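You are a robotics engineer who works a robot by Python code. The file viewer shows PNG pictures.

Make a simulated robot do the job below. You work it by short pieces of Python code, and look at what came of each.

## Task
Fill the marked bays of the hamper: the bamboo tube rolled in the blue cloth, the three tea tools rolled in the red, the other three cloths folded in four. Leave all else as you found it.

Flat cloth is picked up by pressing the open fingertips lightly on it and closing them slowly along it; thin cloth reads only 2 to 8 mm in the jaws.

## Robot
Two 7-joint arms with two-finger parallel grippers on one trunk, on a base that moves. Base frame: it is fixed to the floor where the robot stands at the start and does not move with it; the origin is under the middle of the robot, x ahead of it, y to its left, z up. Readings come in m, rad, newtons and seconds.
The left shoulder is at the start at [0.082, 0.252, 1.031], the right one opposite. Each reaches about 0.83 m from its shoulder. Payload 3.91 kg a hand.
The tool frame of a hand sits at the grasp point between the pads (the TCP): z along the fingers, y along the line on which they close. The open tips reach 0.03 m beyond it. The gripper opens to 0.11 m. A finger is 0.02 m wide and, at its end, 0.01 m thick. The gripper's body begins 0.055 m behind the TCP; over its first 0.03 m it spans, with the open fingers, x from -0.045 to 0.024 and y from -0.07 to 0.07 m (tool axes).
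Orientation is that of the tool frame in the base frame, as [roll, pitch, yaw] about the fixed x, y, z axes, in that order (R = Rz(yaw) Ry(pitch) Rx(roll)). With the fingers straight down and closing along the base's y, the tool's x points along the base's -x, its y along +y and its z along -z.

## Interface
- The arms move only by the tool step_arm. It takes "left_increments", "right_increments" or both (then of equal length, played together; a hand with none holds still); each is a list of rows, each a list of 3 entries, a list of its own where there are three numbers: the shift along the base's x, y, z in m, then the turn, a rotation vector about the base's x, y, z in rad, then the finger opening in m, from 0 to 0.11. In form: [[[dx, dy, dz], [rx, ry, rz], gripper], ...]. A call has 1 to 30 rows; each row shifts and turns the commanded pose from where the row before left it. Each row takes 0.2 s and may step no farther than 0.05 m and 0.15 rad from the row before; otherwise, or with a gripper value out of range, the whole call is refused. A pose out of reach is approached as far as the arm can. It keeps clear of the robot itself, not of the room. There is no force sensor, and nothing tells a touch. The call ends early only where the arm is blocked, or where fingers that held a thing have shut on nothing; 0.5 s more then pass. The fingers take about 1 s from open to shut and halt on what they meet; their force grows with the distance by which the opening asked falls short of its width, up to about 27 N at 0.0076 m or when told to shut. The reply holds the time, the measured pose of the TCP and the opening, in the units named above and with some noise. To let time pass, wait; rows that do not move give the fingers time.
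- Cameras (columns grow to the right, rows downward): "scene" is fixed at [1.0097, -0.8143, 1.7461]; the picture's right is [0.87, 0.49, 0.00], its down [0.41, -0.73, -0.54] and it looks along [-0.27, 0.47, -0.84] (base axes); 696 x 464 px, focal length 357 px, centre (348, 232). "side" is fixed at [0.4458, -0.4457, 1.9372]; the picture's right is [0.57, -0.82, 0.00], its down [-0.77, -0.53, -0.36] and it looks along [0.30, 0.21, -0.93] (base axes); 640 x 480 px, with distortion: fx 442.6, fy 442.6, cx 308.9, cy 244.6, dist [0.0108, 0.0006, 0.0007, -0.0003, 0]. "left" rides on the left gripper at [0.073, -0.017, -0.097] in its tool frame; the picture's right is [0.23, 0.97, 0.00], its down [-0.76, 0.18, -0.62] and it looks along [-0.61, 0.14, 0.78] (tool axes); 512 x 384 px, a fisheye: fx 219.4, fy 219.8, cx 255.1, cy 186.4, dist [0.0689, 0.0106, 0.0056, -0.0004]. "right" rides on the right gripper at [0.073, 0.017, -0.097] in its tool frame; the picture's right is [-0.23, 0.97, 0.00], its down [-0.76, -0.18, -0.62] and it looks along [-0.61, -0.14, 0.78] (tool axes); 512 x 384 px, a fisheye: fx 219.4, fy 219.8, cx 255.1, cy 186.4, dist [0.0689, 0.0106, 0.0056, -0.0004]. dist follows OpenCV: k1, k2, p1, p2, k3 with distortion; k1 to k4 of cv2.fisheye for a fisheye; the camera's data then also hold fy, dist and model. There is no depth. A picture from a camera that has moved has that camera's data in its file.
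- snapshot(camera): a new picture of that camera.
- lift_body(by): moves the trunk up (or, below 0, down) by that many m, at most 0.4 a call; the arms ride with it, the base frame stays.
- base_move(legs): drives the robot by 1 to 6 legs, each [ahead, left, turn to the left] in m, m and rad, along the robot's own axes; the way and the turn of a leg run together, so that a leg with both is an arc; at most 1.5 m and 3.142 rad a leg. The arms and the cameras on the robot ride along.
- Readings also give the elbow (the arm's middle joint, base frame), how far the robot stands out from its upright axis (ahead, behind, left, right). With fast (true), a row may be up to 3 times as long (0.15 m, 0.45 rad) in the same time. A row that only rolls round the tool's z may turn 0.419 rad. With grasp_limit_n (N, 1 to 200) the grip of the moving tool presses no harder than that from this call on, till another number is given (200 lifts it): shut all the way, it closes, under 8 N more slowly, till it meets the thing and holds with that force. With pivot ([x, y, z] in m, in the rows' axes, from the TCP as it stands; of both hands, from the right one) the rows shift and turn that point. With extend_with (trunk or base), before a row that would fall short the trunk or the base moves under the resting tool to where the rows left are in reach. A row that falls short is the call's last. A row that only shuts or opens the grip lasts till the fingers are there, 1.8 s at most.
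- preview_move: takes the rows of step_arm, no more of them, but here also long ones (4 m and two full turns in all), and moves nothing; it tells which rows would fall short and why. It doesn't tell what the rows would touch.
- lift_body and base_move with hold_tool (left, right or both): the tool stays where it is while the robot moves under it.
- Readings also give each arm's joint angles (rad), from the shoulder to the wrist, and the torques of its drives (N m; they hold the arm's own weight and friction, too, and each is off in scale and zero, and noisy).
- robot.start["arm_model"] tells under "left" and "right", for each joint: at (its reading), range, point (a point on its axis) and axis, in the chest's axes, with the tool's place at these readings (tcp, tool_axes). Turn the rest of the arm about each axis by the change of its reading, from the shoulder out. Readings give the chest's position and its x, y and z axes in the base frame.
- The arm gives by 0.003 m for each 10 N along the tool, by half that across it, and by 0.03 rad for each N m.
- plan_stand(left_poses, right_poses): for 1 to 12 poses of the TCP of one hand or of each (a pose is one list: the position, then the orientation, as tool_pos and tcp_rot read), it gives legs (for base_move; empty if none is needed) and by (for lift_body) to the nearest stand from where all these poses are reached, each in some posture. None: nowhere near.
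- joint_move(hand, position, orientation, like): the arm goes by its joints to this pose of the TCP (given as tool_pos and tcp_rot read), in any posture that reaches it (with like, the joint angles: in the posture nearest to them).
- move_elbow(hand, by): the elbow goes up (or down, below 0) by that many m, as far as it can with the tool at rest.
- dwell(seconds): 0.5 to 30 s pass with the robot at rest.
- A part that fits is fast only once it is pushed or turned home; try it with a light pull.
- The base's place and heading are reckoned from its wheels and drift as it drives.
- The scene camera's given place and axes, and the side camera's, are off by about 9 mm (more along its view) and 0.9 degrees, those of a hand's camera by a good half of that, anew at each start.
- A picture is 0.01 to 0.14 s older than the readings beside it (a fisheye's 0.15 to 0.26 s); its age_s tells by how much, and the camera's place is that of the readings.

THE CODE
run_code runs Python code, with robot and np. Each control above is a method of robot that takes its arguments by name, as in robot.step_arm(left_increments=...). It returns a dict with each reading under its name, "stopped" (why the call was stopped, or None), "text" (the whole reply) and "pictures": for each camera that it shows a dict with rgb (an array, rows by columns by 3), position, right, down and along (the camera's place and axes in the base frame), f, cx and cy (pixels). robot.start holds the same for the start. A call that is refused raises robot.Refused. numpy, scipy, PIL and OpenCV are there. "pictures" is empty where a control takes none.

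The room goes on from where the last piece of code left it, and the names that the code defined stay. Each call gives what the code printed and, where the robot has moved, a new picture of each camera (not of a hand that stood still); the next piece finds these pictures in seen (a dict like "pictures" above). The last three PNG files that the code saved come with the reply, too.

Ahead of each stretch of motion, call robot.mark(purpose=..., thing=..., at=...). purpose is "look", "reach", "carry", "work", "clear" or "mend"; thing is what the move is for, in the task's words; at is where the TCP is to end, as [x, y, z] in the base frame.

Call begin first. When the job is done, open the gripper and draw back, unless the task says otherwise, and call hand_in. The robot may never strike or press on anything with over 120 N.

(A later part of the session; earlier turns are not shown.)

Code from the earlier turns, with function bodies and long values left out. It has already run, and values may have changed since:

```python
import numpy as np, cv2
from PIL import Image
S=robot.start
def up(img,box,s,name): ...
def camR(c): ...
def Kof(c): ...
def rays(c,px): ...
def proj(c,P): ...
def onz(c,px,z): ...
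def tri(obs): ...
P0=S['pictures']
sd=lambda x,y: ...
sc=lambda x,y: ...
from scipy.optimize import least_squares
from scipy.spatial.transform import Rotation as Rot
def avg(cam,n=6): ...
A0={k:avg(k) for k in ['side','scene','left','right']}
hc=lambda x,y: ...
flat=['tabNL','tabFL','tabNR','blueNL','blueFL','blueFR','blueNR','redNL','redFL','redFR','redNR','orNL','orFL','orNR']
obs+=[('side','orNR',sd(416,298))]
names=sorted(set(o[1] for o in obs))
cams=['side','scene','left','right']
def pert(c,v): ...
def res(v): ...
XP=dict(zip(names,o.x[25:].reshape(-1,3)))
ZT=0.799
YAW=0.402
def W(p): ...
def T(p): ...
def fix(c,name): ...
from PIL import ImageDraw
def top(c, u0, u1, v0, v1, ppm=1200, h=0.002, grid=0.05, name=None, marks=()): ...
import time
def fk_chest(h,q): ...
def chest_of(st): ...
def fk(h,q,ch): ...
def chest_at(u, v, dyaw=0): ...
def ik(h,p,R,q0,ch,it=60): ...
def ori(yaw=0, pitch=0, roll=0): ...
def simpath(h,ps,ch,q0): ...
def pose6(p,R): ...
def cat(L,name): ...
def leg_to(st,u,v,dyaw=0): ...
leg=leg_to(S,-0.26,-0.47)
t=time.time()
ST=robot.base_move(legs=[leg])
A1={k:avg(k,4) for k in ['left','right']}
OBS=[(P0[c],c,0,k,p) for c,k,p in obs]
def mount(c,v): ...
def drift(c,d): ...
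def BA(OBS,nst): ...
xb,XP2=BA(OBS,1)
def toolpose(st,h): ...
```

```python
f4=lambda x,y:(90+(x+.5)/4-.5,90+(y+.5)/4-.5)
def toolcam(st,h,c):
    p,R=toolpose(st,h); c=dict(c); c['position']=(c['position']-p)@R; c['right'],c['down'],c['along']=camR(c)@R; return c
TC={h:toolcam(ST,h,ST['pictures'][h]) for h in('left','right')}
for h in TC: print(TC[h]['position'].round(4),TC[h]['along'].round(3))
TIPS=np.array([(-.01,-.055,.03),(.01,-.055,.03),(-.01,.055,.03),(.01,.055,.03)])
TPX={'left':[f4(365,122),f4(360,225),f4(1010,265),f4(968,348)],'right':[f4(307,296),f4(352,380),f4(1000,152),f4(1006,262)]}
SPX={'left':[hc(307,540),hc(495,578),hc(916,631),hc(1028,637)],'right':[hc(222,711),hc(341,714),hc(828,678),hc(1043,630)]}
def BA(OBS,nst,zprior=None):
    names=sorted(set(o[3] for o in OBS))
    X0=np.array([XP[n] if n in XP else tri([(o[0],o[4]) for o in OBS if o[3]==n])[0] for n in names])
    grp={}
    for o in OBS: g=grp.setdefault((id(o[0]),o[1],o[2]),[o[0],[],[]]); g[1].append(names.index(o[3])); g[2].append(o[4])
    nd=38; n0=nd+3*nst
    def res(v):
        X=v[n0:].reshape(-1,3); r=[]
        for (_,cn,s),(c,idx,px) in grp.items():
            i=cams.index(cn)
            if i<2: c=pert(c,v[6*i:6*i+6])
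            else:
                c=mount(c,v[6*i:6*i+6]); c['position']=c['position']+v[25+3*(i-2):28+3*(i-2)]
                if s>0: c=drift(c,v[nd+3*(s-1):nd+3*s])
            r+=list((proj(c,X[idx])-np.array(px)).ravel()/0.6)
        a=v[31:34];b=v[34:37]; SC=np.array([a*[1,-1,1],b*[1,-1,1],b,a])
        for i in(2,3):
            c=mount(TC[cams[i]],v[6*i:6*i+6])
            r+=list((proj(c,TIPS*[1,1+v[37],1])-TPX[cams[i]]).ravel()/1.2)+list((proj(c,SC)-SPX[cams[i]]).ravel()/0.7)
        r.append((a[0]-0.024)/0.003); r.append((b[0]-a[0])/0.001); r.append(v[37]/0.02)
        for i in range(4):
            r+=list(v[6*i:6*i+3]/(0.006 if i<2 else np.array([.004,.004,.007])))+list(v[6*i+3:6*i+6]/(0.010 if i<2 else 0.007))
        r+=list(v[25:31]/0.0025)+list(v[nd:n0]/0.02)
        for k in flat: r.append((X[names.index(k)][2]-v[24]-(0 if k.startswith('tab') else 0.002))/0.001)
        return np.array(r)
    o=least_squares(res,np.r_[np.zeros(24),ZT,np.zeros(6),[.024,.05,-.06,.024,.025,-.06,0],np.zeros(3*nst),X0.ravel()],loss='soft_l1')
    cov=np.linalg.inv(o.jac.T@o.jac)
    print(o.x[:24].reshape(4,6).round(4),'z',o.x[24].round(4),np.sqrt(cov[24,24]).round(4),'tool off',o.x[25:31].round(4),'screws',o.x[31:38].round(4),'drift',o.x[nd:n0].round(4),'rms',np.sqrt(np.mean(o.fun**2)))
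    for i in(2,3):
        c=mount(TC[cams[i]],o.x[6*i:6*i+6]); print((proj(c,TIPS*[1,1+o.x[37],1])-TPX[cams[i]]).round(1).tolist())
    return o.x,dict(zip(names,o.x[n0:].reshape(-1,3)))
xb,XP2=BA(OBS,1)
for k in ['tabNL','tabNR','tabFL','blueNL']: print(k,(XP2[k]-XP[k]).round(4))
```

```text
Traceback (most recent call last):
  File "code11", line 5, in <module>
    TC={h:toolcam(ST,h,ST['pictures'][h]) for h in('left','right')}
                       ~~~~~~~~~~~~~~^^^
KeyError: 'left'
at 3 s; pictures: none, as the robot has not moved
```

```python
TC={h:toolcam(ST,h,A1[h]) for h in('left','right')}
for h in TC: print(TC[h]['position'].round(4),TC[h]['along'].round(3))
TIPS=np.array([(-.01,-.055,.03),(.01,-.055,.03),(-.01,.055,.03),(.01,.055,.03)])
TPX={'left':[f4(365,122),f4(360,225),f4(1010,265),f4(968,348)],'right':[f4(307,296),f4(352,380),f4(1000,152),f4(1006,262)]}
SPX={'left':[hc(307,540),hc(495,578),hc(916,631),hc(1028,637)],'right':[hc(222,711),hc(341,714),hc(828,678),hc(1043,630)]}
def BA(OBS,nst,zprior=None):
    names=sorted(set(o[3] for o in OBS))
    X0=np.array([XP[n] if n in XP else tri([(o[0],o[4]) for o in OBS if o[3]==n])[0] for n in names])
    grp={}
    for o in OBS: g=grp.setdefault((id(o[0]),o[1],o[2]),[o[0],[],[]]); g[1].append(names.index(o[3])); g[2].append(o[4])
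    nd=38; n0=nd+3*nst
    def res(v):
        X=v[n0:].reshape(-1,3); r=[]
        for (_,cn,s),(c,idx,px) in grp.items():
            i=cams.index(cn)
            if i<2: c=pert(c,v[6*i:6*i+6])
            else:
                c=mount(c,v[6*i:6*i+6]); c['position']=c['position']+v[25+3*(i-2):28+3*(i-2)]
                if s>0: c=drift(c,v[nd+3*(s-1):nd+3*s])
            r+=list((proj(c,X[idx])-np.array(px)).ravel()/0.6)
        a=v[31:34];b=v[34:37]; SC=np.array([a*[1,-1,1],b*[1,-1,1],b,a])
        for i in(2,3):
            c=mount(TC[cams[i]],v[6*i:6*i+6])
            r+=list((proj(c,TIPS*[1,1+v[37],1])-TPX[cams[i]]).ravel()/1.2)+list((proj(c,SC)-SPX[cams[i]]).ravel()/0.7)
        r.append((a[0]-0.024)/0.003); r.append((b[0]-a[0])/0.001); r.append(v[37]/0.02)
        for i in range(4):
            r+=list(v[6*i:6*i+3]/(0.006 if i<2 else np.array([.004,.004,.007])))+list(v[6*i+3:6*i+6]/(0.010 if i<2 else 0.007))
        r+=list(v[25:31]/0.0025)+list(v[nd:n0]/0.02)
        for k in flat: r.append((X[names.index(k)][2]-v[24]-(0 if k.startswith('tab') else 0.002))/0.001)
        return np.array(r)
    o=least_squares(res,np.r_[np.zeros(24),ZT,np.zeros(6),[.024,.05,-.06,.024,.025,-.06,0],np.zeros(3*nst),X0.ravel()],loss='soft_l1')
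    cov=np.linalg.inv(o.jac.T@o.jac)
    print(o.x[:24].reshape(4,6).round(4),'z',o.x[24].round(4),np.sqrt(cov[24,24]).round(4),'tool off',o.x[25:31].round(4),'screws',o.x[31:38].round(4),'drift',o.x[nd:n0].round(4),'rms',np.sqrt(np.mean(o.fun**2)))
    for i in(2,3):
        c=mount(TC[cams[i]],o.x[6*i:6*i+6]); print((proj(c,TIPS*[1,1+o.x[37],1])-TPX[cams[i]]).round(1).tolist())
    return o.x,dict(zip(names,o.x[n0:].reshape(-1,3)))
xb,XP2=BA(OBS,1)
for k in ['tabNL','tabNR','tabFL','blueNL']: print(k,(XP2[k]-XP[k]).round(4))
```

```text
[ 0.0725 -0.0173 -0.0973] [-0.606  0.141  0.782]
[ 0.0743  0.0177 -0.0974] [-0.606 -0.143  0.783]
[[-0.0001  0.0002  0.0022 -0.0066  0.0071 -0.0033]
 [-0.0061 -0.0006 -0.0039  0.0077 -0.0011  0.0028]
 [-0.0007  0.0026 -0.0124  0.0059  0.0071 -0.0021]
 [-0.0007 -0.0023 -0.0018  0.0005  0.0017  0.0067]] z 0.8052 0.0056 tool off [ 0.0001 -0.0005 -0.0001  0.0007  0.0006  0.0003] screws [ 0.034   0.0441 -0.0745  0.0343  0.0241 -0.0747  0.047 ] drift [ 0.0047 -0.0008 -0.0068] rms 4.0371049116213165
[[-1.3, 29.8], [1.0, -20.5], [-17.4, 22.1], [3.4, -19.2]]
[[19.4, 23.0], [-2.7, -19.4], [0.2, 31.0], [-1.6, -22.2]]
tabNL [-0.0032 -0.003   0.0062]
tabNR [-0.0072  0.0021  0.0061]
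tabFL [-0.0063 -0.0072  0.0061]
blueNL [-0.0042 -0.0023  0.0061]
at 3 s; pictures: none, as the robot has not moved
```

```python
TIPS=np.array([(.01,-.055,.03),(-.01,-.055,.03),(.01,.055,.03),(-.01,.055,.03)])
xb,XP2=BA(OBS,1)
for k in ['tabNL','tabNR','tabFL','blueNL']: print(k,(XP2[k]-XP[k]).round(4))
```

```text
[[ 0.0019  0.0018 -0.0043 -0.0079  0.0033 -0.0037]
 [-0.0015 -0.0001 -0.0075  0.0064 -0.0037  0.0031]
 [-0.0036  0.0037 -0.0028  0.0054  0.0064 -0.002 ]
 [ 0.0021 -0.0017  0.0084  0.001   0.0019  0.0062]] z 0.799 0.0041 tool off [-0.0004  0.0001  0.0004  0.0003 -0.0004  0.0011] screws [ 0.024   0.0469 -0.0655  0.0243  0.0256 -0.0657  0.0359] drift [ 0.0051 -0.0039 -0.0061] rms 0.4686291997790218
[[-0.1, -0.1], [-0.1, 0.5], [0.2, -1.5], [-0.4, -0.5]]
[[0.1, -0.9], [0.9, 0.9], [0.8, 0.1], [-0.4, 0.5]]
tabNL [ 0.0037 -0.0042 -0.0001]
tabNR [-0.0005  0.0014 -0.0001]
tabFL [ 0.0005 -0.0071 -0.0001]
blueNL [ 0.0025 -0.0027 -0.0001]
at 3 s; pictures: none, as the robot has not moved
```

```python
XP=XP2; CORR={c:xb[6*i:6*i+6].copy() for i,c in enumerate(cams)}
ZT=float(xb[24]); d=XP['tabNL']-XP['tabNR']; YAW=float(np.arctan2(-d[0],d[1])); O=np.r_[XP['tabNL'][:2],ZT]; RT=Rot.from_euler('z',YAW).as_matrix()
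DR=xb[38:41].copy(); PIV=np.array([0.3,-0.2,0])
OFF={'left':np.zeros(3),'right':np.zeros(3)}   # true minus told, table axes
print(YAW,O,DR)
def told2tab(p,R,h):
    Rz=Rot.from_euler('z',DR[2]).as_matrix()
    return T(Rz@(np.array(p)-PIV)+PIV+[DR[0],DR[1],0])+OFF[h], RT.T@Rz@R
def tab2told(p,R,h):
    Rz=Rot.from_euler('z',DR[2]).as_matrix()
    return Rz.T@(W(np.array(p)-OFF[h])-PIV-[DR[0],DR[1],0])+PIV, Rz.T@RT@R
def fix(c,name):
    if name in('side','scene'): return pert(c,CORR[name])
    c=drift(mount(c,CORR[name]),DR); c['position']=c['position']+RT@OFF[name]; return c
def cam(name,n=3): return fix(avg(name,n),name)
C0={k:pert(A0[k],CORR[k]) for k in('side','scene')}
def tip(h,st=None):
    p,R=told2tab(*toolpose(st or ST,h),h); return p+0.03*R[:,2],R
CMD={}
def sync(hs=('left','right')):
    for h in hs:
        p,R=toolpose(ST,h); CMD[h]=[p,R,CMD[h][2] if h in CMD else 0.11]
sync()
def cmdtip(h):
    p,R=told2tab(CMD[h][0],CMD[h][1],h); return p+0.03*R[:,2],R
def path(h,wps,start=None):
    """wps: (tip position or None, orientation or None, opening or None, rows); straight pieces -> list of (tip,R,g)"""
    if start is None: p,R=cmdtip(h); g=CMD[h][2]
    else: p,R,g=start
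    out=[]
    for (p1,R1,g1,n) in wps:
        p1=p if p1 is None else np.array(p1,float); R1=R if R1 is None else R1; g1=g if g1 is None else g1
        rv=Rot.from_matrix(R1@R.T).as_rotvec()
        for i in range(1,n+1):
            s=i/n; out.append((p+(p1-p)*s,Rot.from_rotvec(rv*s).as_matrix()@R,g+(g1-g)*s))
        p,R,g=p1,R1,g1
    return out
def curve(h,ctrl,R1,g1,n,start=None,rs=(0,1),gs=(0,1)):
    """Bezier from the present tip through control points, eased; turn and opening change on the way"""
    from math import comb
    if start is None: p,R=cmdtip(h); g=CMD[h][2]
    else: p,R,g=start
    P=np.array([p]+[np.array(c,float) for c in ctrl]); k=len(P)-1
    ts=np.linspace(0,1,400); B=sum(comb(k,i)*(ts**i*(1-ts)**(k-i))[:,None]*P[i] for i in range(k+1))
    L=np.r_[0,np.cumsum(np.linalg.norm(np.diff(B,axis=0),axis=1))]+ts*1e-9
    R1=R if R1 is None else R1; g1=g if g1 is None else g1
    rv=Rot.from_matrix(R1@R.T).as_rotvec() if np.ndim(R1)==2 else np.array(R1,float); out=[]
    for i in range(1,n+1):
        s=i/n; e=s-0.35*np.sin(2*np.pi*s)/(2*np.pi)
        pp=np.array([np.interp(e*L[-1],L,B[:,j]) for j in range(3)])
        a=np.clip((s-rs[0])/(rs[1]-rs[0]),0,1); b=np.clip((s-gs[0])/(gs[1]-gs[0]),0,1)
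        out.append((pp,Rot.from_rotvec(rv*a).as_matrix()@R,g+(g1-g)*b))
    return out
def rows_of(h,seq):
    p,R,g=CMD[h]; rows=[]; poses=[]
    for (t,Rt,gg) in seq:
        p1,R1=tab2told(np.array(t)-0.03*Rt[:,2],Rt,h)
        rows.append([[float(x) for x in p1-p],[float(x) for x in Rot.from_matrix(R1@R.T).as_rotvec()],float(np.clip(gg,0,0.11))]); p,R=p1,R1; poses.append([p1,R1,gg])
    return rows,poses
def report(hs=('left','right')):
    for h in hs:
        p,R=tip(h); pc,Rc=cmdtip(h)
        print(h,'tip',p.round(4),'err',((p-pc)*1000).round(1),'rot err',np.degrees(Rot.from_matrix(R@Rc.T).as_rotvec()).round(1),'open',ST[h+'_opening'],'q',np.round(ST[h+'_joint angles'],2),'tau',ST[h+'_joint torques'])
def go(left=None,right=None,preview=False,quiet=False,**kw):
    global ST
    sq={h:list(s) for h,s in(('left',left),('right',right)) if s}
    n=max(len(s) for s in sq.values())
    for s in sq.values(): s+= [s[-1]]*(n-len(s))
    RW={h:rows_of(h,s) for h,s in sq.items()}
    for h in RW:
        mp=max(np.linalg.norm(r[0]) for r in RW[h][0]); mr=max(np.linalg.norm(r[1]) for r in RW[h][0])
        if preview or mp>0.05 or mr>0.15: print(h,'rows',n,'max step %.3f %.3f'%(mp,mr))
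    if preview:
        r=robot.preview_move(**{h+'_increments':RW[h][0][:30] for h in RW}); print(r['text']); return r
    for i in range(0,n,30):
        t0=time.time()
        r=robot.step_arm(**{h+'_increments':RW[h][0][i:i+30] for h in RW},**kw); ST={**ST,**r}
        for h in RW: CMD[h]=list(RW[h][1][min(i+29,n-1)])
        first=r['text'].split('clock:')[0].strip()
        if first: print('>>',first)
        if r['stopped']:
            print('STOPPED',r['stopped']); report(list(RW)); sync(list(RW)); raise RuntimeError('stopped')
    if not quiet: print('clock',ST['clock'],'wall %.0f'%(time.time()-t0)); report(list(RW))
    return r
def mark(purpose,thing,at): robot.mark(purpose=purpose,thing=thing,at=[float(x) for x in W(np.array(at,float)+[0,0,0.03])])
mark('reach','bamboo tube',[0.17,-0.9335,0.02])
p,R=tab2told(np.array([0.168,-0.9335,0.12+0.03]),ori(0),'right')
t=time.time()
r=robot.joint_move(hand='right',position=[float(x) for x in p],orientation=[float(x) for x in Rot.from_matrix(R).as_euler('xyz')],like=[2.45,1.35,-1.8,1.9,1.55,-1.55,0.5])
print(r['text'],time.time()-t); ST={**ST,**r}; CMD['right']=[p,R,0.11]; report()
```

```text
0.40117996000918316 [0.32552731 0.34350464 0.79900254] [ 0.00512188 -0.00385917 -0.0061476 ]
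clock: 8.9
left_tool_pos: [0.6963, 0.2206, 1.0299]
left_tcp_rot: [3.14, -0.004, -2.728]
left_opening: 0.11
left_joint angles: [2.641, 0.572, -1.723, 1.461, 1.957, -1.726, 0.89]
left_joint torques: [18.86, -0.69, 8.58, -2.51, -0.04, -0.1, -0.1]
left_elbow: [0.416, 0.3338, 1.1622]
right_tool_pos: [0.8405, -0.4432, 0.9493]
right_tcp_rot: [-3.142, 0.0, -2.735]
right_opening: 0.11
right_joint angles: [2.421, 1.447, -1.517, 1.888, 1.7, -1.852, 0.463]
right_joint torques: [9.29, -4.37, 7.91, -0.32, -0.04, -0.14, 0.01]
right_elbow: [0.628, -0.649, 1.05]
trunk travel left (down, up): [-0.291, 0.223]
robot x, y, heading: [0.2598, -0.1787, 0.412]
stands out: [0.61, 0.32, 0.48, 0.64]
chest position: [0.32, -0.1517, 1.0421]
chest axes: [[0.76, 0.33, -0.5599], [-0.3983, 0.9172, 0.0], [0.5136, 0.223, 0.8286]] 3.5442888736724854
left tip [ 0.2978 -0.2667  0.2009] err [-0.2  0.1  0.2] rot err [0. 0. 0.] open 0.11 q [ 2.64  0.57 -1.72  1.46  1.96 -1.73  0.89] tau [18.86, -0.69, 8.58, -2.51, -0.04, -0.1, -0.1]
right tip [ 0.1674 -0.9333  0.1203] err [-0.6  0.2  0.3] rot err [ 0. -0. -0.] open 0.11 q [ 2.42  1.45 -1.52  1.89  1.7  -1.85  0.46] tau [9.29, -4.37, 7.91, -0.32, -0.04, -0.14, 0.01]
at 9 s; pictures: scene, right, side
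```

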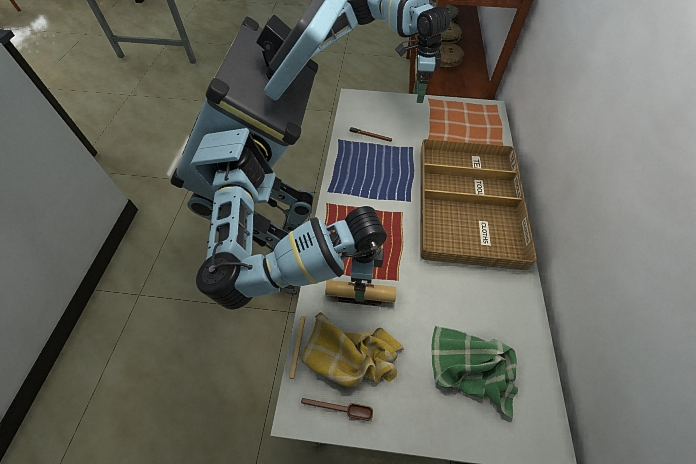

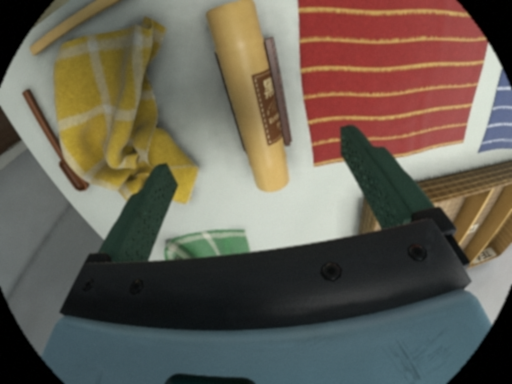

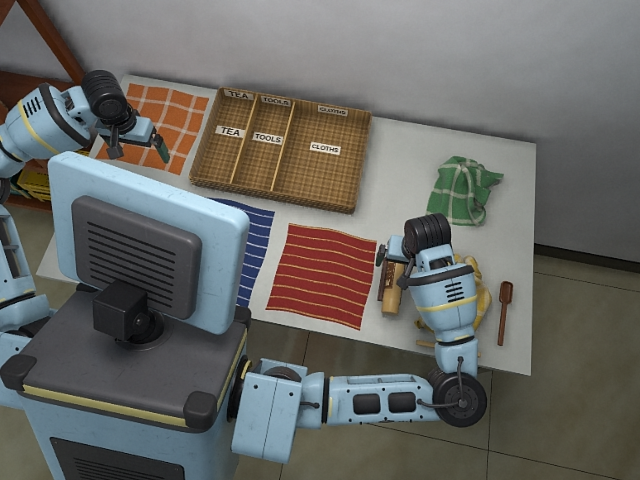

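```python
def warp(c,box,ppm,h=0.002):
    u0,u1,v0,v1=box; Wd=int((v1-v0)*ppm); H=int((u1-u0)*ppm)
    vv,uu=np.meshgrid(v1-(np.arange(Wd)+.5)/ppm,u1-(np.arange(H)+.5)/ppm)
    px=proj(c,W(np.c_[uu.ravel(),vv.ravel(),np.full(uu.size,h)])).astype(np.float32)
    mx,my=px[:,0].reshape(H,Wd),px[:,1].reshape(H,Wd)
    im=cv2.remap(c['rgb'],mx,my,cv2.INTER_LINEAR)
    ok=(mx>2)&(my>2)&(mx<c['rgb'].shape[1]-3)&(my<c['rgb'].shape[0]-3)
    if c.get('model')=='fisheye':
        ok&=(np.hypot(mx-255,my-186)<255)
        r=c['rgb'].astype(int); bad=np.zeros(r.shape[:2],np.uint8); bad[215:]=1
        g=((r[...,1]>r[...,0]+10)&(r.sum(2)<260)&(r[...,1]>=r[...,2])).astype(np.uint8); g[:110]=0
        bad=cv2.dilate(bad|g,np.ones((9,9),np.uint8))
        ok&=cv2.remap(bad,mx,my,cv2.INTER_NEAREST)==0
    return im,ok
def reg(c,box,ref=None,h=0.002,dof=3):
    """shift (table axes) of camera c that makes its top view agree with the reference"""
    ref=ref or C0['side']; R_,ok0=warp(ref,box,500,h); 
    def nz(im,m,s):
        g=cv2.GaussianBlur(im.astype(np.float32).mean(2),(0,0),s); return (g-g[m].mean())/g[m].std()
    x=np.zeros(dof); _,ok=warp(c,box,500,h); m=cv2.erode((ok&ok0).astype(np.uint8),np.ones((9,9),np.uint8))>0
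    for s in(4,2,1.2):
        rr=nz(R_,m,s)
        def f(x):
            v=np.r_[RT@x[:3],0,0,x[3] if dof>3 else 0]
            return (nz(warp(pert(c,v),box,500,h)[0],m,s)-rr)[m]
        for it in range(6):
            r0=f(x); J=np.array([(f(x+e)-f(x-e))/0.002 for e in np.eye(dof)*0.001]).T
            x=x-np.linalg.lstsq(J,r0,rcond=None)[0]
    return x,float(np.sqrt(np.mean(f(x)**2))),int(m.sum())
c=cam('right'); print(reg(c,(0.01,0.3,-0.89,-0.6)),reg(c,(0.01,0.3,-0.89,-0.6),dof=4))
cat([top(k,0.03,0.31,-1.02,-0.85,2600,h=0.027,grid=0.02) for k in(c,C0['side'],C0['scene'])],'a.png')
up(c['rgb'],(0,0,512,260),2.5,'b.png')
```

```text
(array([0.00471075, 0.00399023, 0.00733551]), 0.19226236641407013, 11375) (array([0.0048374 , 0.00391879, 0.00733808, 0.00077643]), 0.19218957424163818, 11375)
at 9 s; pictures: a.png, b.png
```

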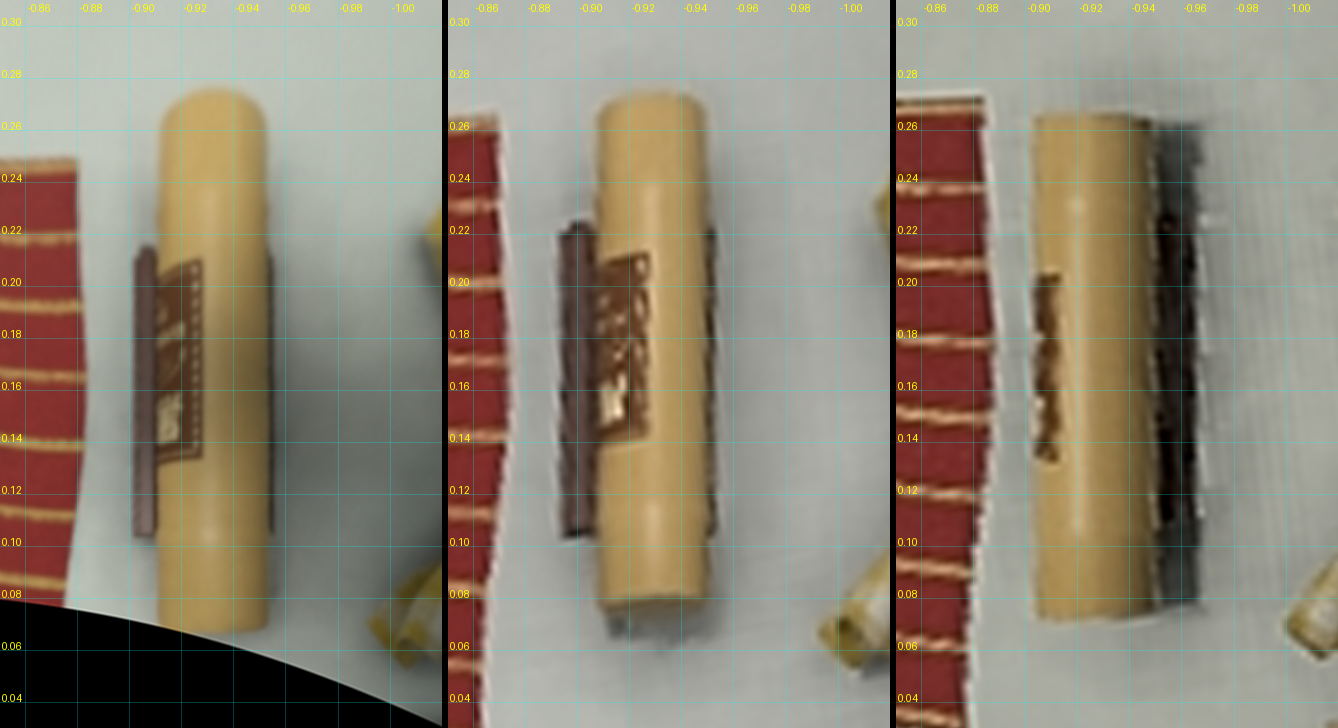

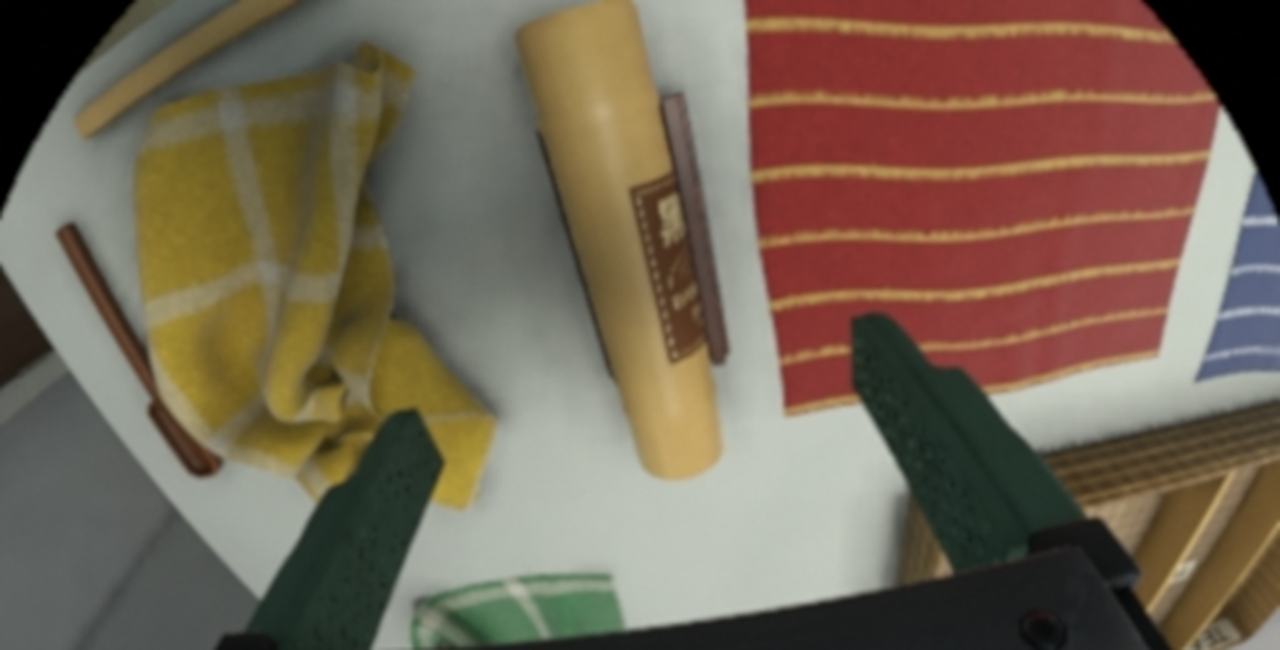

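```python
def reg6(c,boxes,ref=None,h=0.002,prior=(0.006,0.008)):
    ref=ref or C0['side']; ppm=500; pre=[]
    for b in boxes:
        hh=b[4] if len(b)>4 else h; rf=b[5] if len(b)>5 else ref
        R_,ok0=warp(rf,b[:4],ppm,hh); _,ok=warp(c,b[:4],ppm,hh); m=cv2.erode((ok&ok0).astype(np.uint8),np.ones((7,7),np.uint8))>0
        if m.sum()>100: pre.append((b[:4],hh,R_,m))
    def nz(im,m,s):
        g=cv2.GaussianBlur(im.astype(np.float32).mean(2),(0,0),s); g=g-cv2.GaussianBlur(g,(0,0),4*s); return (g-g[m].mean())/g[m].std()
    x=np.zeros(6); Pm=np.diag(1/np.r_[[prior[0]]*3,[prior[1]]*3])
    for s in(3,1.5,1.0):
        rr=[nz(R_,m,s) for b,hh,R_,m in pre]
        def f(x):
            cc=pert(c,np.r_[RT@x[:3],RT@x[3:]])
            return np.concatenate([(nz(warp(cc,b,ppm,hh)[0],m,s)-r)[m] for (b,hh,R_,m),r in zip(pre,rr)])
        for it in range(6):
            r0=f(x); J=np.array([(f(x+e)-f(x-e))/(2*e.sum()) for e in np.diag([.0007]*3+[.003]*3)]).T/4
            x=x-np.linalg.lstsq(np.r_[J,Pm],np.r_[r0/4,Pm@x],rcond=None)[0]
    return x,float(np.sqrt(np.mean(f(x)**2))),len(r0)
x,e,n=reg6(c,[(0.01,0.3,-0.89,-0.6),(0.0,0.036,-1.19,-1.0,0.004),(0.36,0.42,-1.1,-0.98,0.003),(0.2,0.32,-0.6,-0.5)]); print(x.round(4),e,n)
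p,R=tip('right'); print('tip offset',(x[:3]+np.cross(x[3:],p-T(c['position']))).round(4))
c2=pert(c,np.r_[RT@x[:3],RT@x[3:]])
cat([top(k,0.08,0.25,-0.97,-0.885,3000,h=h,grid=0.02) for h in(0.012,0.02) for k in(c2,C0['side'],C0['scene'])],'a.png')
```

```text
[ 0.0039  0.0044  0.0098 -0.0042  0.0028 -0.0048] 0.5042265057563782 13670
tip offset [0.0035 0.0036 0.0097]
at 9 s; pictures: a.png
```

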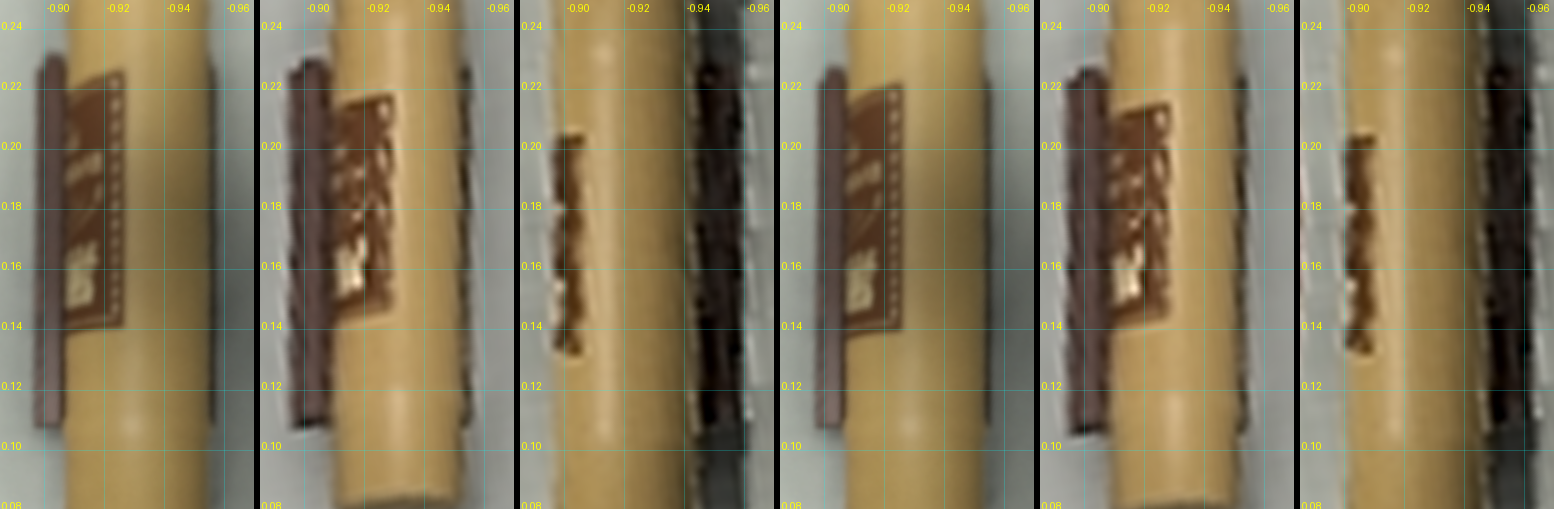

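```python
OFF['right']=np.array([0.004,0.004,0.008])
for k in XP: print(k,T(XP[k]).round(4),end='; ')
print()
mark('reach','bamboo tube',[0.169,-0.928,0.025])
s=curve('right',[[0.169,-0.928,0.08],[0.169,-0.928,0.025]],ori(0),0.066,6,gs=(0,0.6))
s+=[(s[-1][0],s[-1][1],0.0)]
go(right=s,grasp_limit_n=15)
```

```text
blueFL [ 0.3075 -0.3192  0.0026]; blueFR [ 0.3037 -0.5771  0.0021]; blueNL [ 0.0266 -0.3114  0.002 ]; blueNR [ 0.0236 -0.5705  0.0024]; brushF [ 0.227  -0.2986  0.0091]; brushN [ 0.0641 -0.2576  0.0099]; div1F [ 0.6497 -0.4441  0.0491]; div1N [ 0.3444 -0.4487  0.0497]; grNL [ 0.377  -0.9936  0.0024]; orFL [ 0.6464 -0.0283  0.0019]; orNL [ 0.3659 -0.0221  0.0019]; orNR [ 0.3627 -0.2822  0.0016]; redFL [ 0.2782 -0.6252  0.0019]; redFR [ 0.275  -0.8714  0.0019]; redNL [ 0.0289 -0.6176  0.0019]; redNR [ 0.0243 -0.8649  0.0018]; stickL [ 0.0218 -1.0093  0.003 ]; stickR [ 0.0235 -1.1681  0.0041]; tabFL [ 0.6799 -0.0009  0.    ]; tabNL [0. 0. 0.]; tabNR [ 0.0000e+00 -1.2955e+00 -2.0000e-04]; 
clock 11.9 wall 2
right tip [ 0.1689 -0.9285  0.0249] err [-0.1 -0.5 -0.1] rot err [-0.1  0.2  0.1] open 0.0447 q [ 2.21  1.5  -1.6   1.96  1.58 -1.58  0.46] tau [8.4, -0.79, 8.09, 0.15, 0.01, 0.05, -0.03]
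at 12 s; pictures: scene, right, side
```

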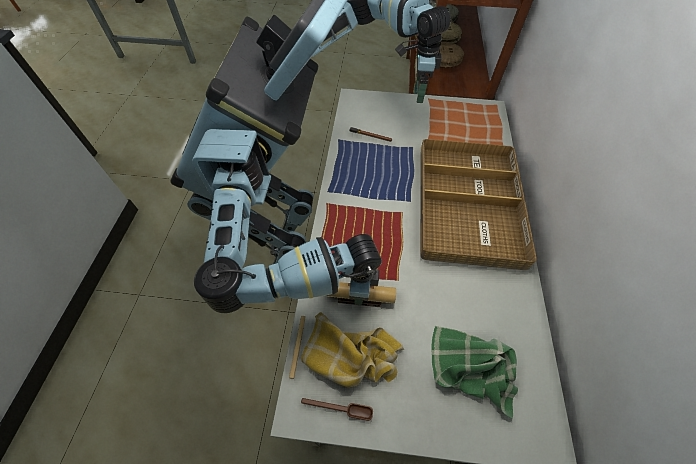

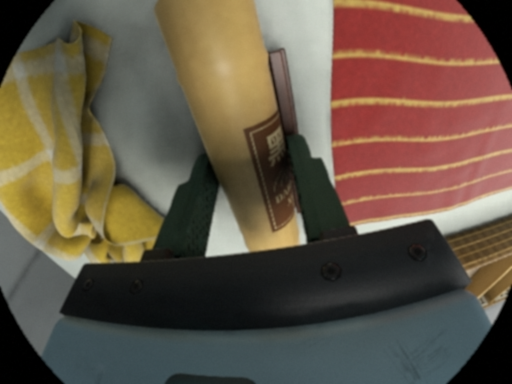

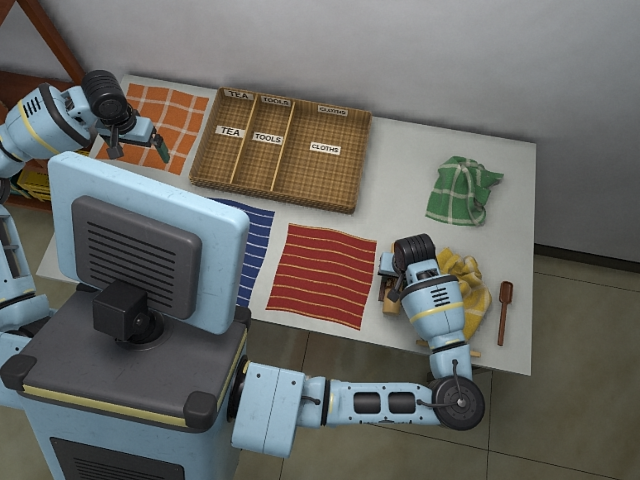

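```python
c=cam('right'); x=reg(c,(0.1,0.3,-0.885,-0.7)); print(x)
cat([top(c,0.08,0.29,-0.99,-0.87,3000,h=h,grid=0.02) for h in(0.031,0.019)],'a.png')
print(T(c['position']))
s=curve('right',[[0.169,-0.928,0.16],[0.15,-0.444,0.16],[0.15,-0.444,0.045]],ori(90),0.0,17,rs=(0.15,0.9))
go(right=s,preview=True)
```

```text
(array([-0.01092171, -0.02256757,  0.07697523]), 0.7722942233085632, 6411)
[ 0.09912277 -0.90945046  0.14460369]
right rows 17 max step 0.044 0.123
every row is in reach
at 12 s; pictures: scene, side, a.png
```

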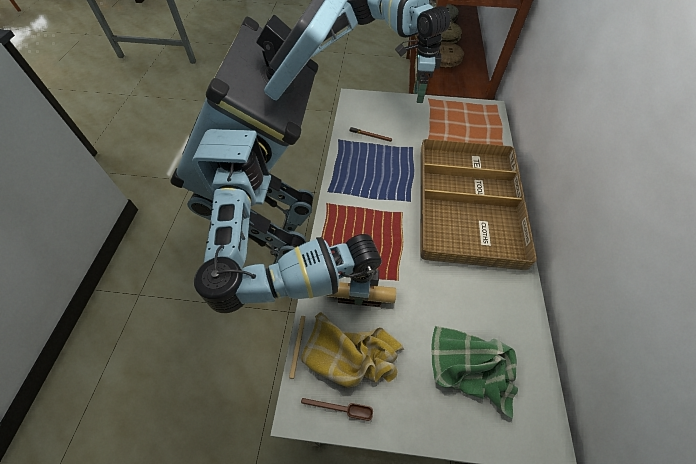

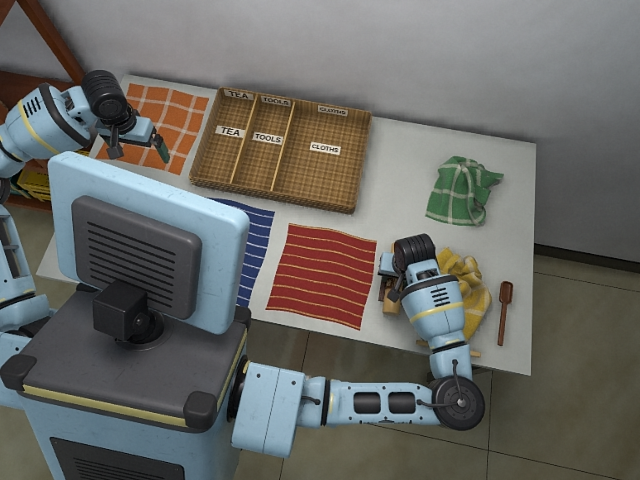

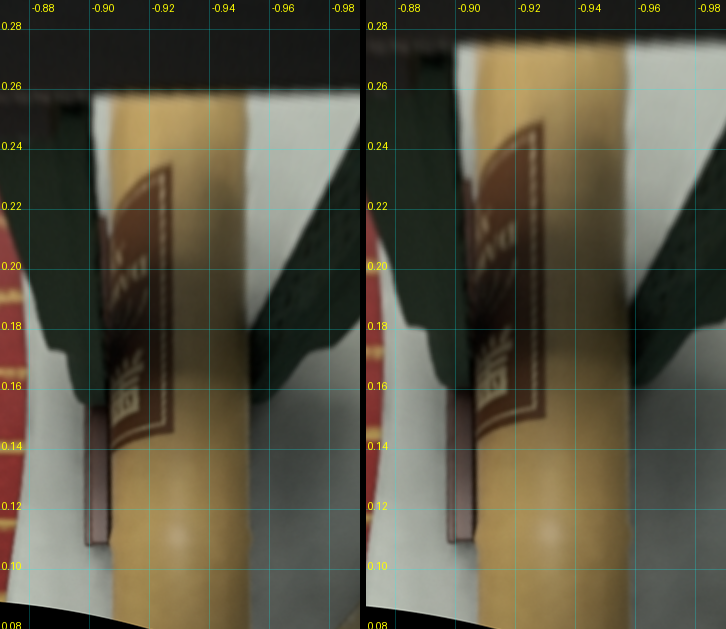

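```python
mark('carry','bamboo tube',[0.153,-0.444,0.019])
s=curve('right',[[0.169,-0.928,0.16],[0.153,-0.444,0.16],[0.153,-0.444,0.032]],ori(90),0.0,18,rs=(0.15,0.88))
go(right=s)
c=cam('right')
cat([top(k,0.0,0.33,-0.62,-0.28,2000,grid=0.02) for k in(c,C0['side'])],'a.png')
```

```text
clock 16.0 wall 3
right tip [ 0.1529 -0.4442  0.0322] err [-0.1 -0.2  0.2] rot err [0.2 0.2 0.1] open 0.0444 q [ 2.2   0.23 -1.57  1.91  1.61 -1.56  0.1 ] tau [15.55, -0.12, 8.33, -0.02, -0.05, 0.03, 0.03]
at 16 s; pictures: scene, right, side, a.png
```

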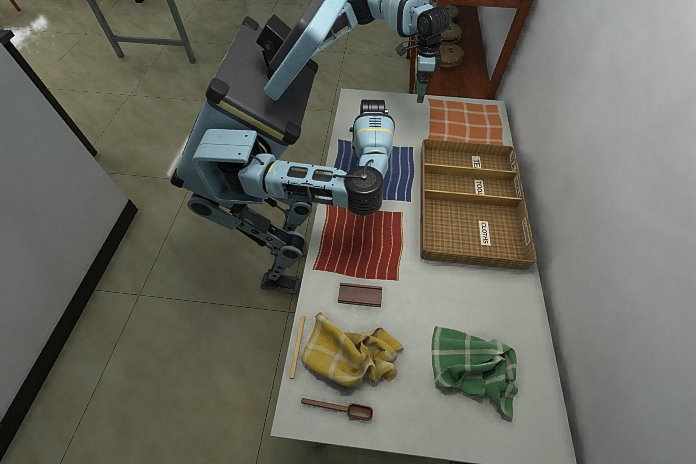

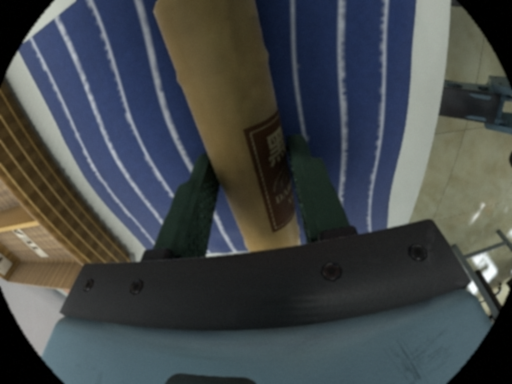

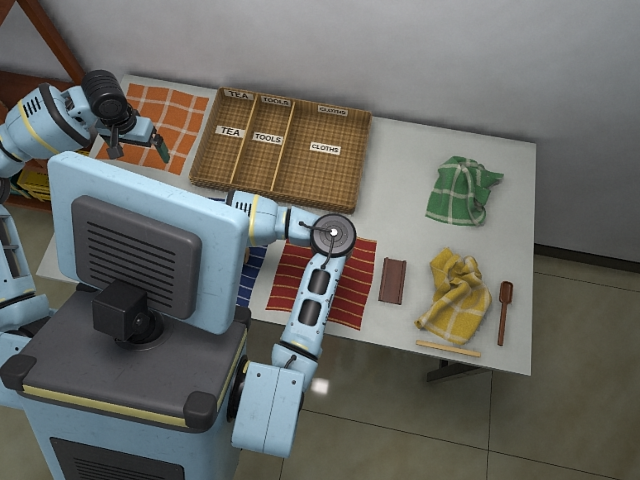

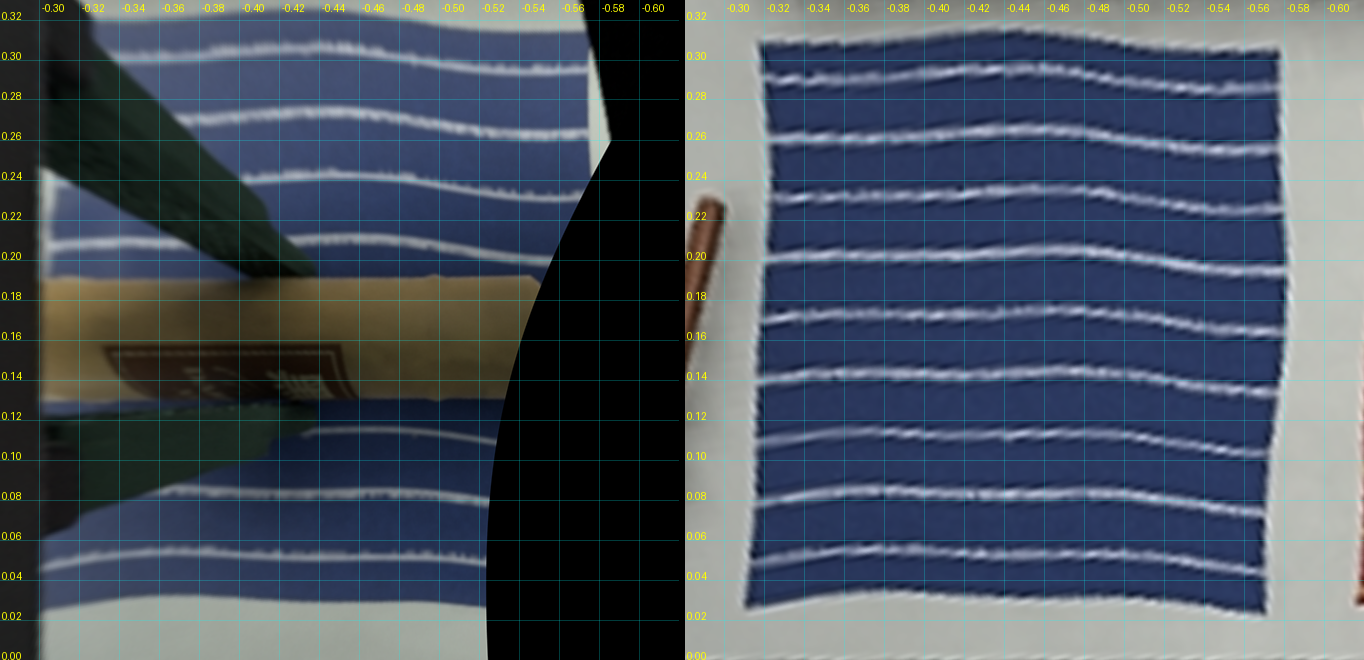

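```python
REG=[]
def calib(h,c,boxes,apply=True,**kw):
    x,e,n=reg6(c,boxes,**kw); p,R=tip(h)
    d=x[:3]+np.cross(x[3:],p-T(c['position']))
    print(h,'reg',x.round(4),'rms %.2f'%e,n,'-> OFF',(OFF[h]+d).round(4))
    if apply and e<0.65:
        OFF[h]=OFF[h]+d; REG.append((h,np.array(ST[h+'_joint angles']),OFF[h].copy(),x[3:].copy(),DR.copy()))
    return x
x=calib('right',c,[(0.235,0.325,-0.59,-0.42),(0.01,0.095,-0.51,-0.37)])
c=cam('right'); report(['right'])
cat([top(k,0.0,0.33,-0.62,-0.28,2000,grid=0.02) for k in(c,C0['side'])],'a.png')
```

```text
right reg [-0.0023 -0.0045 -0.0064 -0.0045  0.0001  0.0022] rms 0.15 5920 -> OFF [ 0.0015 -0.001   0.0013]
right tip [ 0.1504 -0.4492  0.0255] err [-0.1 -0.2  0.2] rot err [0.2 0.2 0.1] open 0.0444 q [ 2.2   0.23 -1.57  1.91  1.61 -1.56  0.1 ] tau [15.55, -0.12, 8.33, -0.02, -0.05, 0.03, 0.03]
at 16 s; pictures: a.png
```

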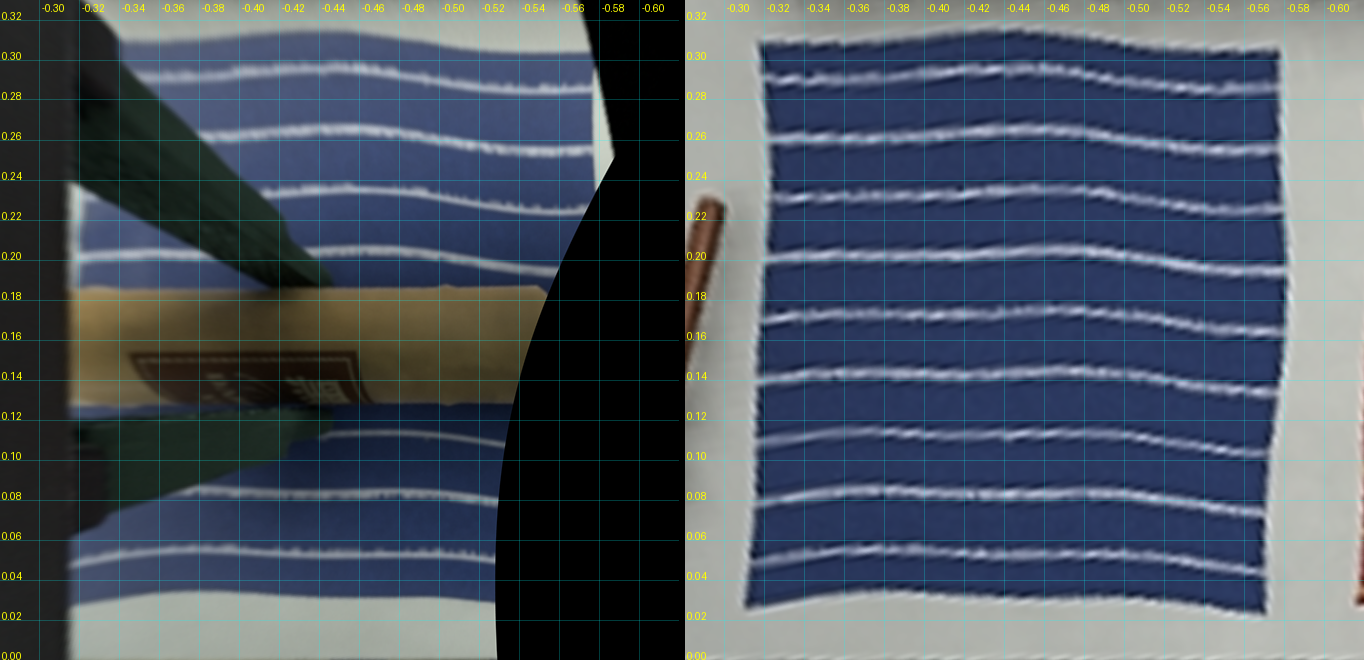

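```python
s=path('right',[([0.153,-0.445,0.021],None,None,1),([0.153,-0.445,0.018],None,None,1)])
go(right=s)
mark('clear','bamboo tube',[0.153,-0.445,0.018])
go(right=path('right',[(None,None,0.066,1)]))
```

```text
clock 16.9 wall 1
right tip [ 0.1529 -0.4453  0.0187] err [-0.1 -0.3  0.7] rot err [0.2 0.2 0.1] open 0.0444 q [ 2.19  0.22 -1.58  1.89  1.59 -1.56  0.1 ] tau [15.94, 0.11, 8.6, 0.07, -0.05, 0.03, -0.05]
clock 17.4 wall 2
right tip [ 0.153  -0.4452  0.0186] err [-0.  -0.2  0.6] rot err [0.2 0.2 0.1] open 0.0656 q [ 2.19  0.22 -1.58  1.89  1.59 -1.56  0.1 ] tau [16.35, -0.33, 8.33, 0.11, 0.06, -0.06, 0.0]
at 18 s; pictures: scene, right, side
```

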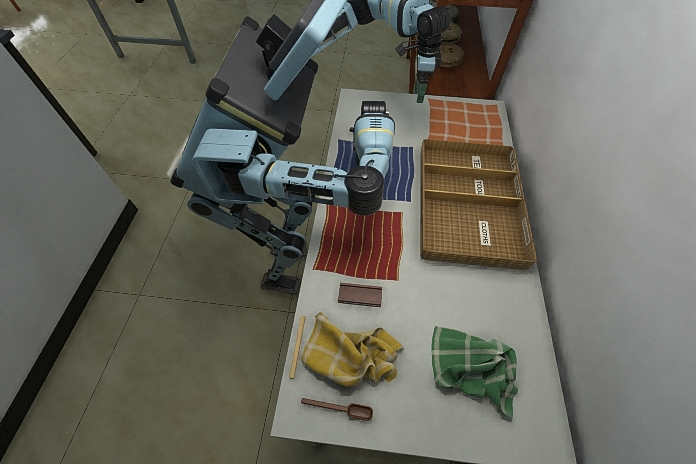

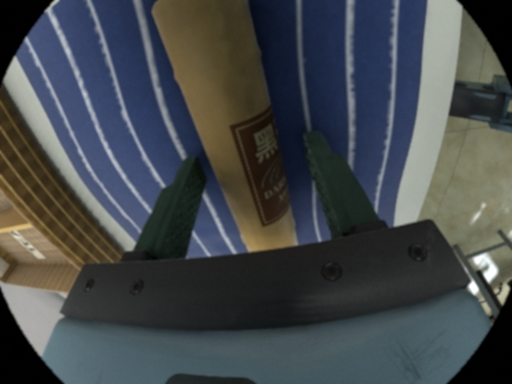

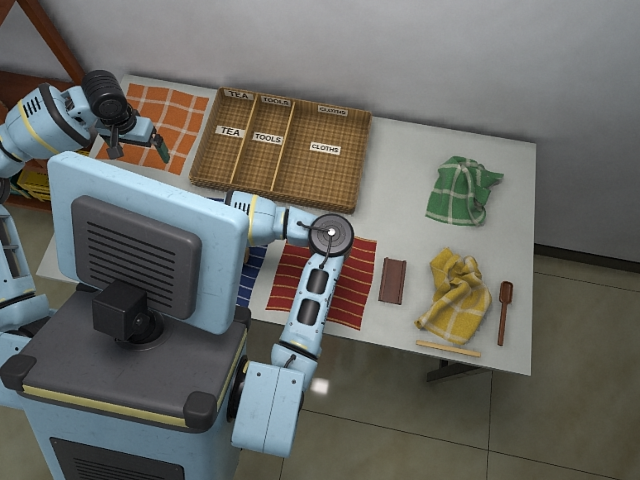

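```python
sl=curve('left',[[0.05,-0.35,0.18],[0.052,-0.35,0.02]],ori(-90),0.03,13,rs=(0,0.9),gs=(0.1,0.8))
sr=curve('right',[[0.153,-0.445,0.13],[0.05,-0.54,0.14],[0.05,-0.54,0.02]],ori(90),0.03,11,gs=(0.5,0.9))
go(left=sl,right=sr,preview=True)
mark('reach','blue cloth',[0.05,-0.54,0.0])
go(left=sl,right=sr)
cl=cam('left');cr=cam('right')
cat([top(k,-0.02,0.33,-0.60,-0.28,2000,grid=0.02) for k in(cl,cr)],'a.png')
```

```text
left rows 13 max step 0.036 0.135
right rows 13 max step 0.030 0.000
every row is in reach
clock 21.1 wall 2
left tip [ 0.0514 -0.3498  0.0196] err [-0.6  0.2 -0.4] rot err [ 0.1 -0.2 -0.1] open 0.0297 q [ 2.36  0.58 -1.71  2.46  1.64 -1.42  0.3 ] tau [13.85, 1.31, 7.27, -0.99, 0.02, -0.14, -0.1]
right tip [ 0.0501 -0.5402  0.0204] err [ 0.1 -0.2  0.4] rot err [-0.  -0.1 -0. ] open 0.0293 q [ 2.19  0.48 -1.56  2.42  1.6  -1.57  0.37] tau [13.01, -0.4, 6.75, -0.16, 0.06, -0.05, 0.01]
at 21 s; pictures: scene, right, left, side, a.png
```

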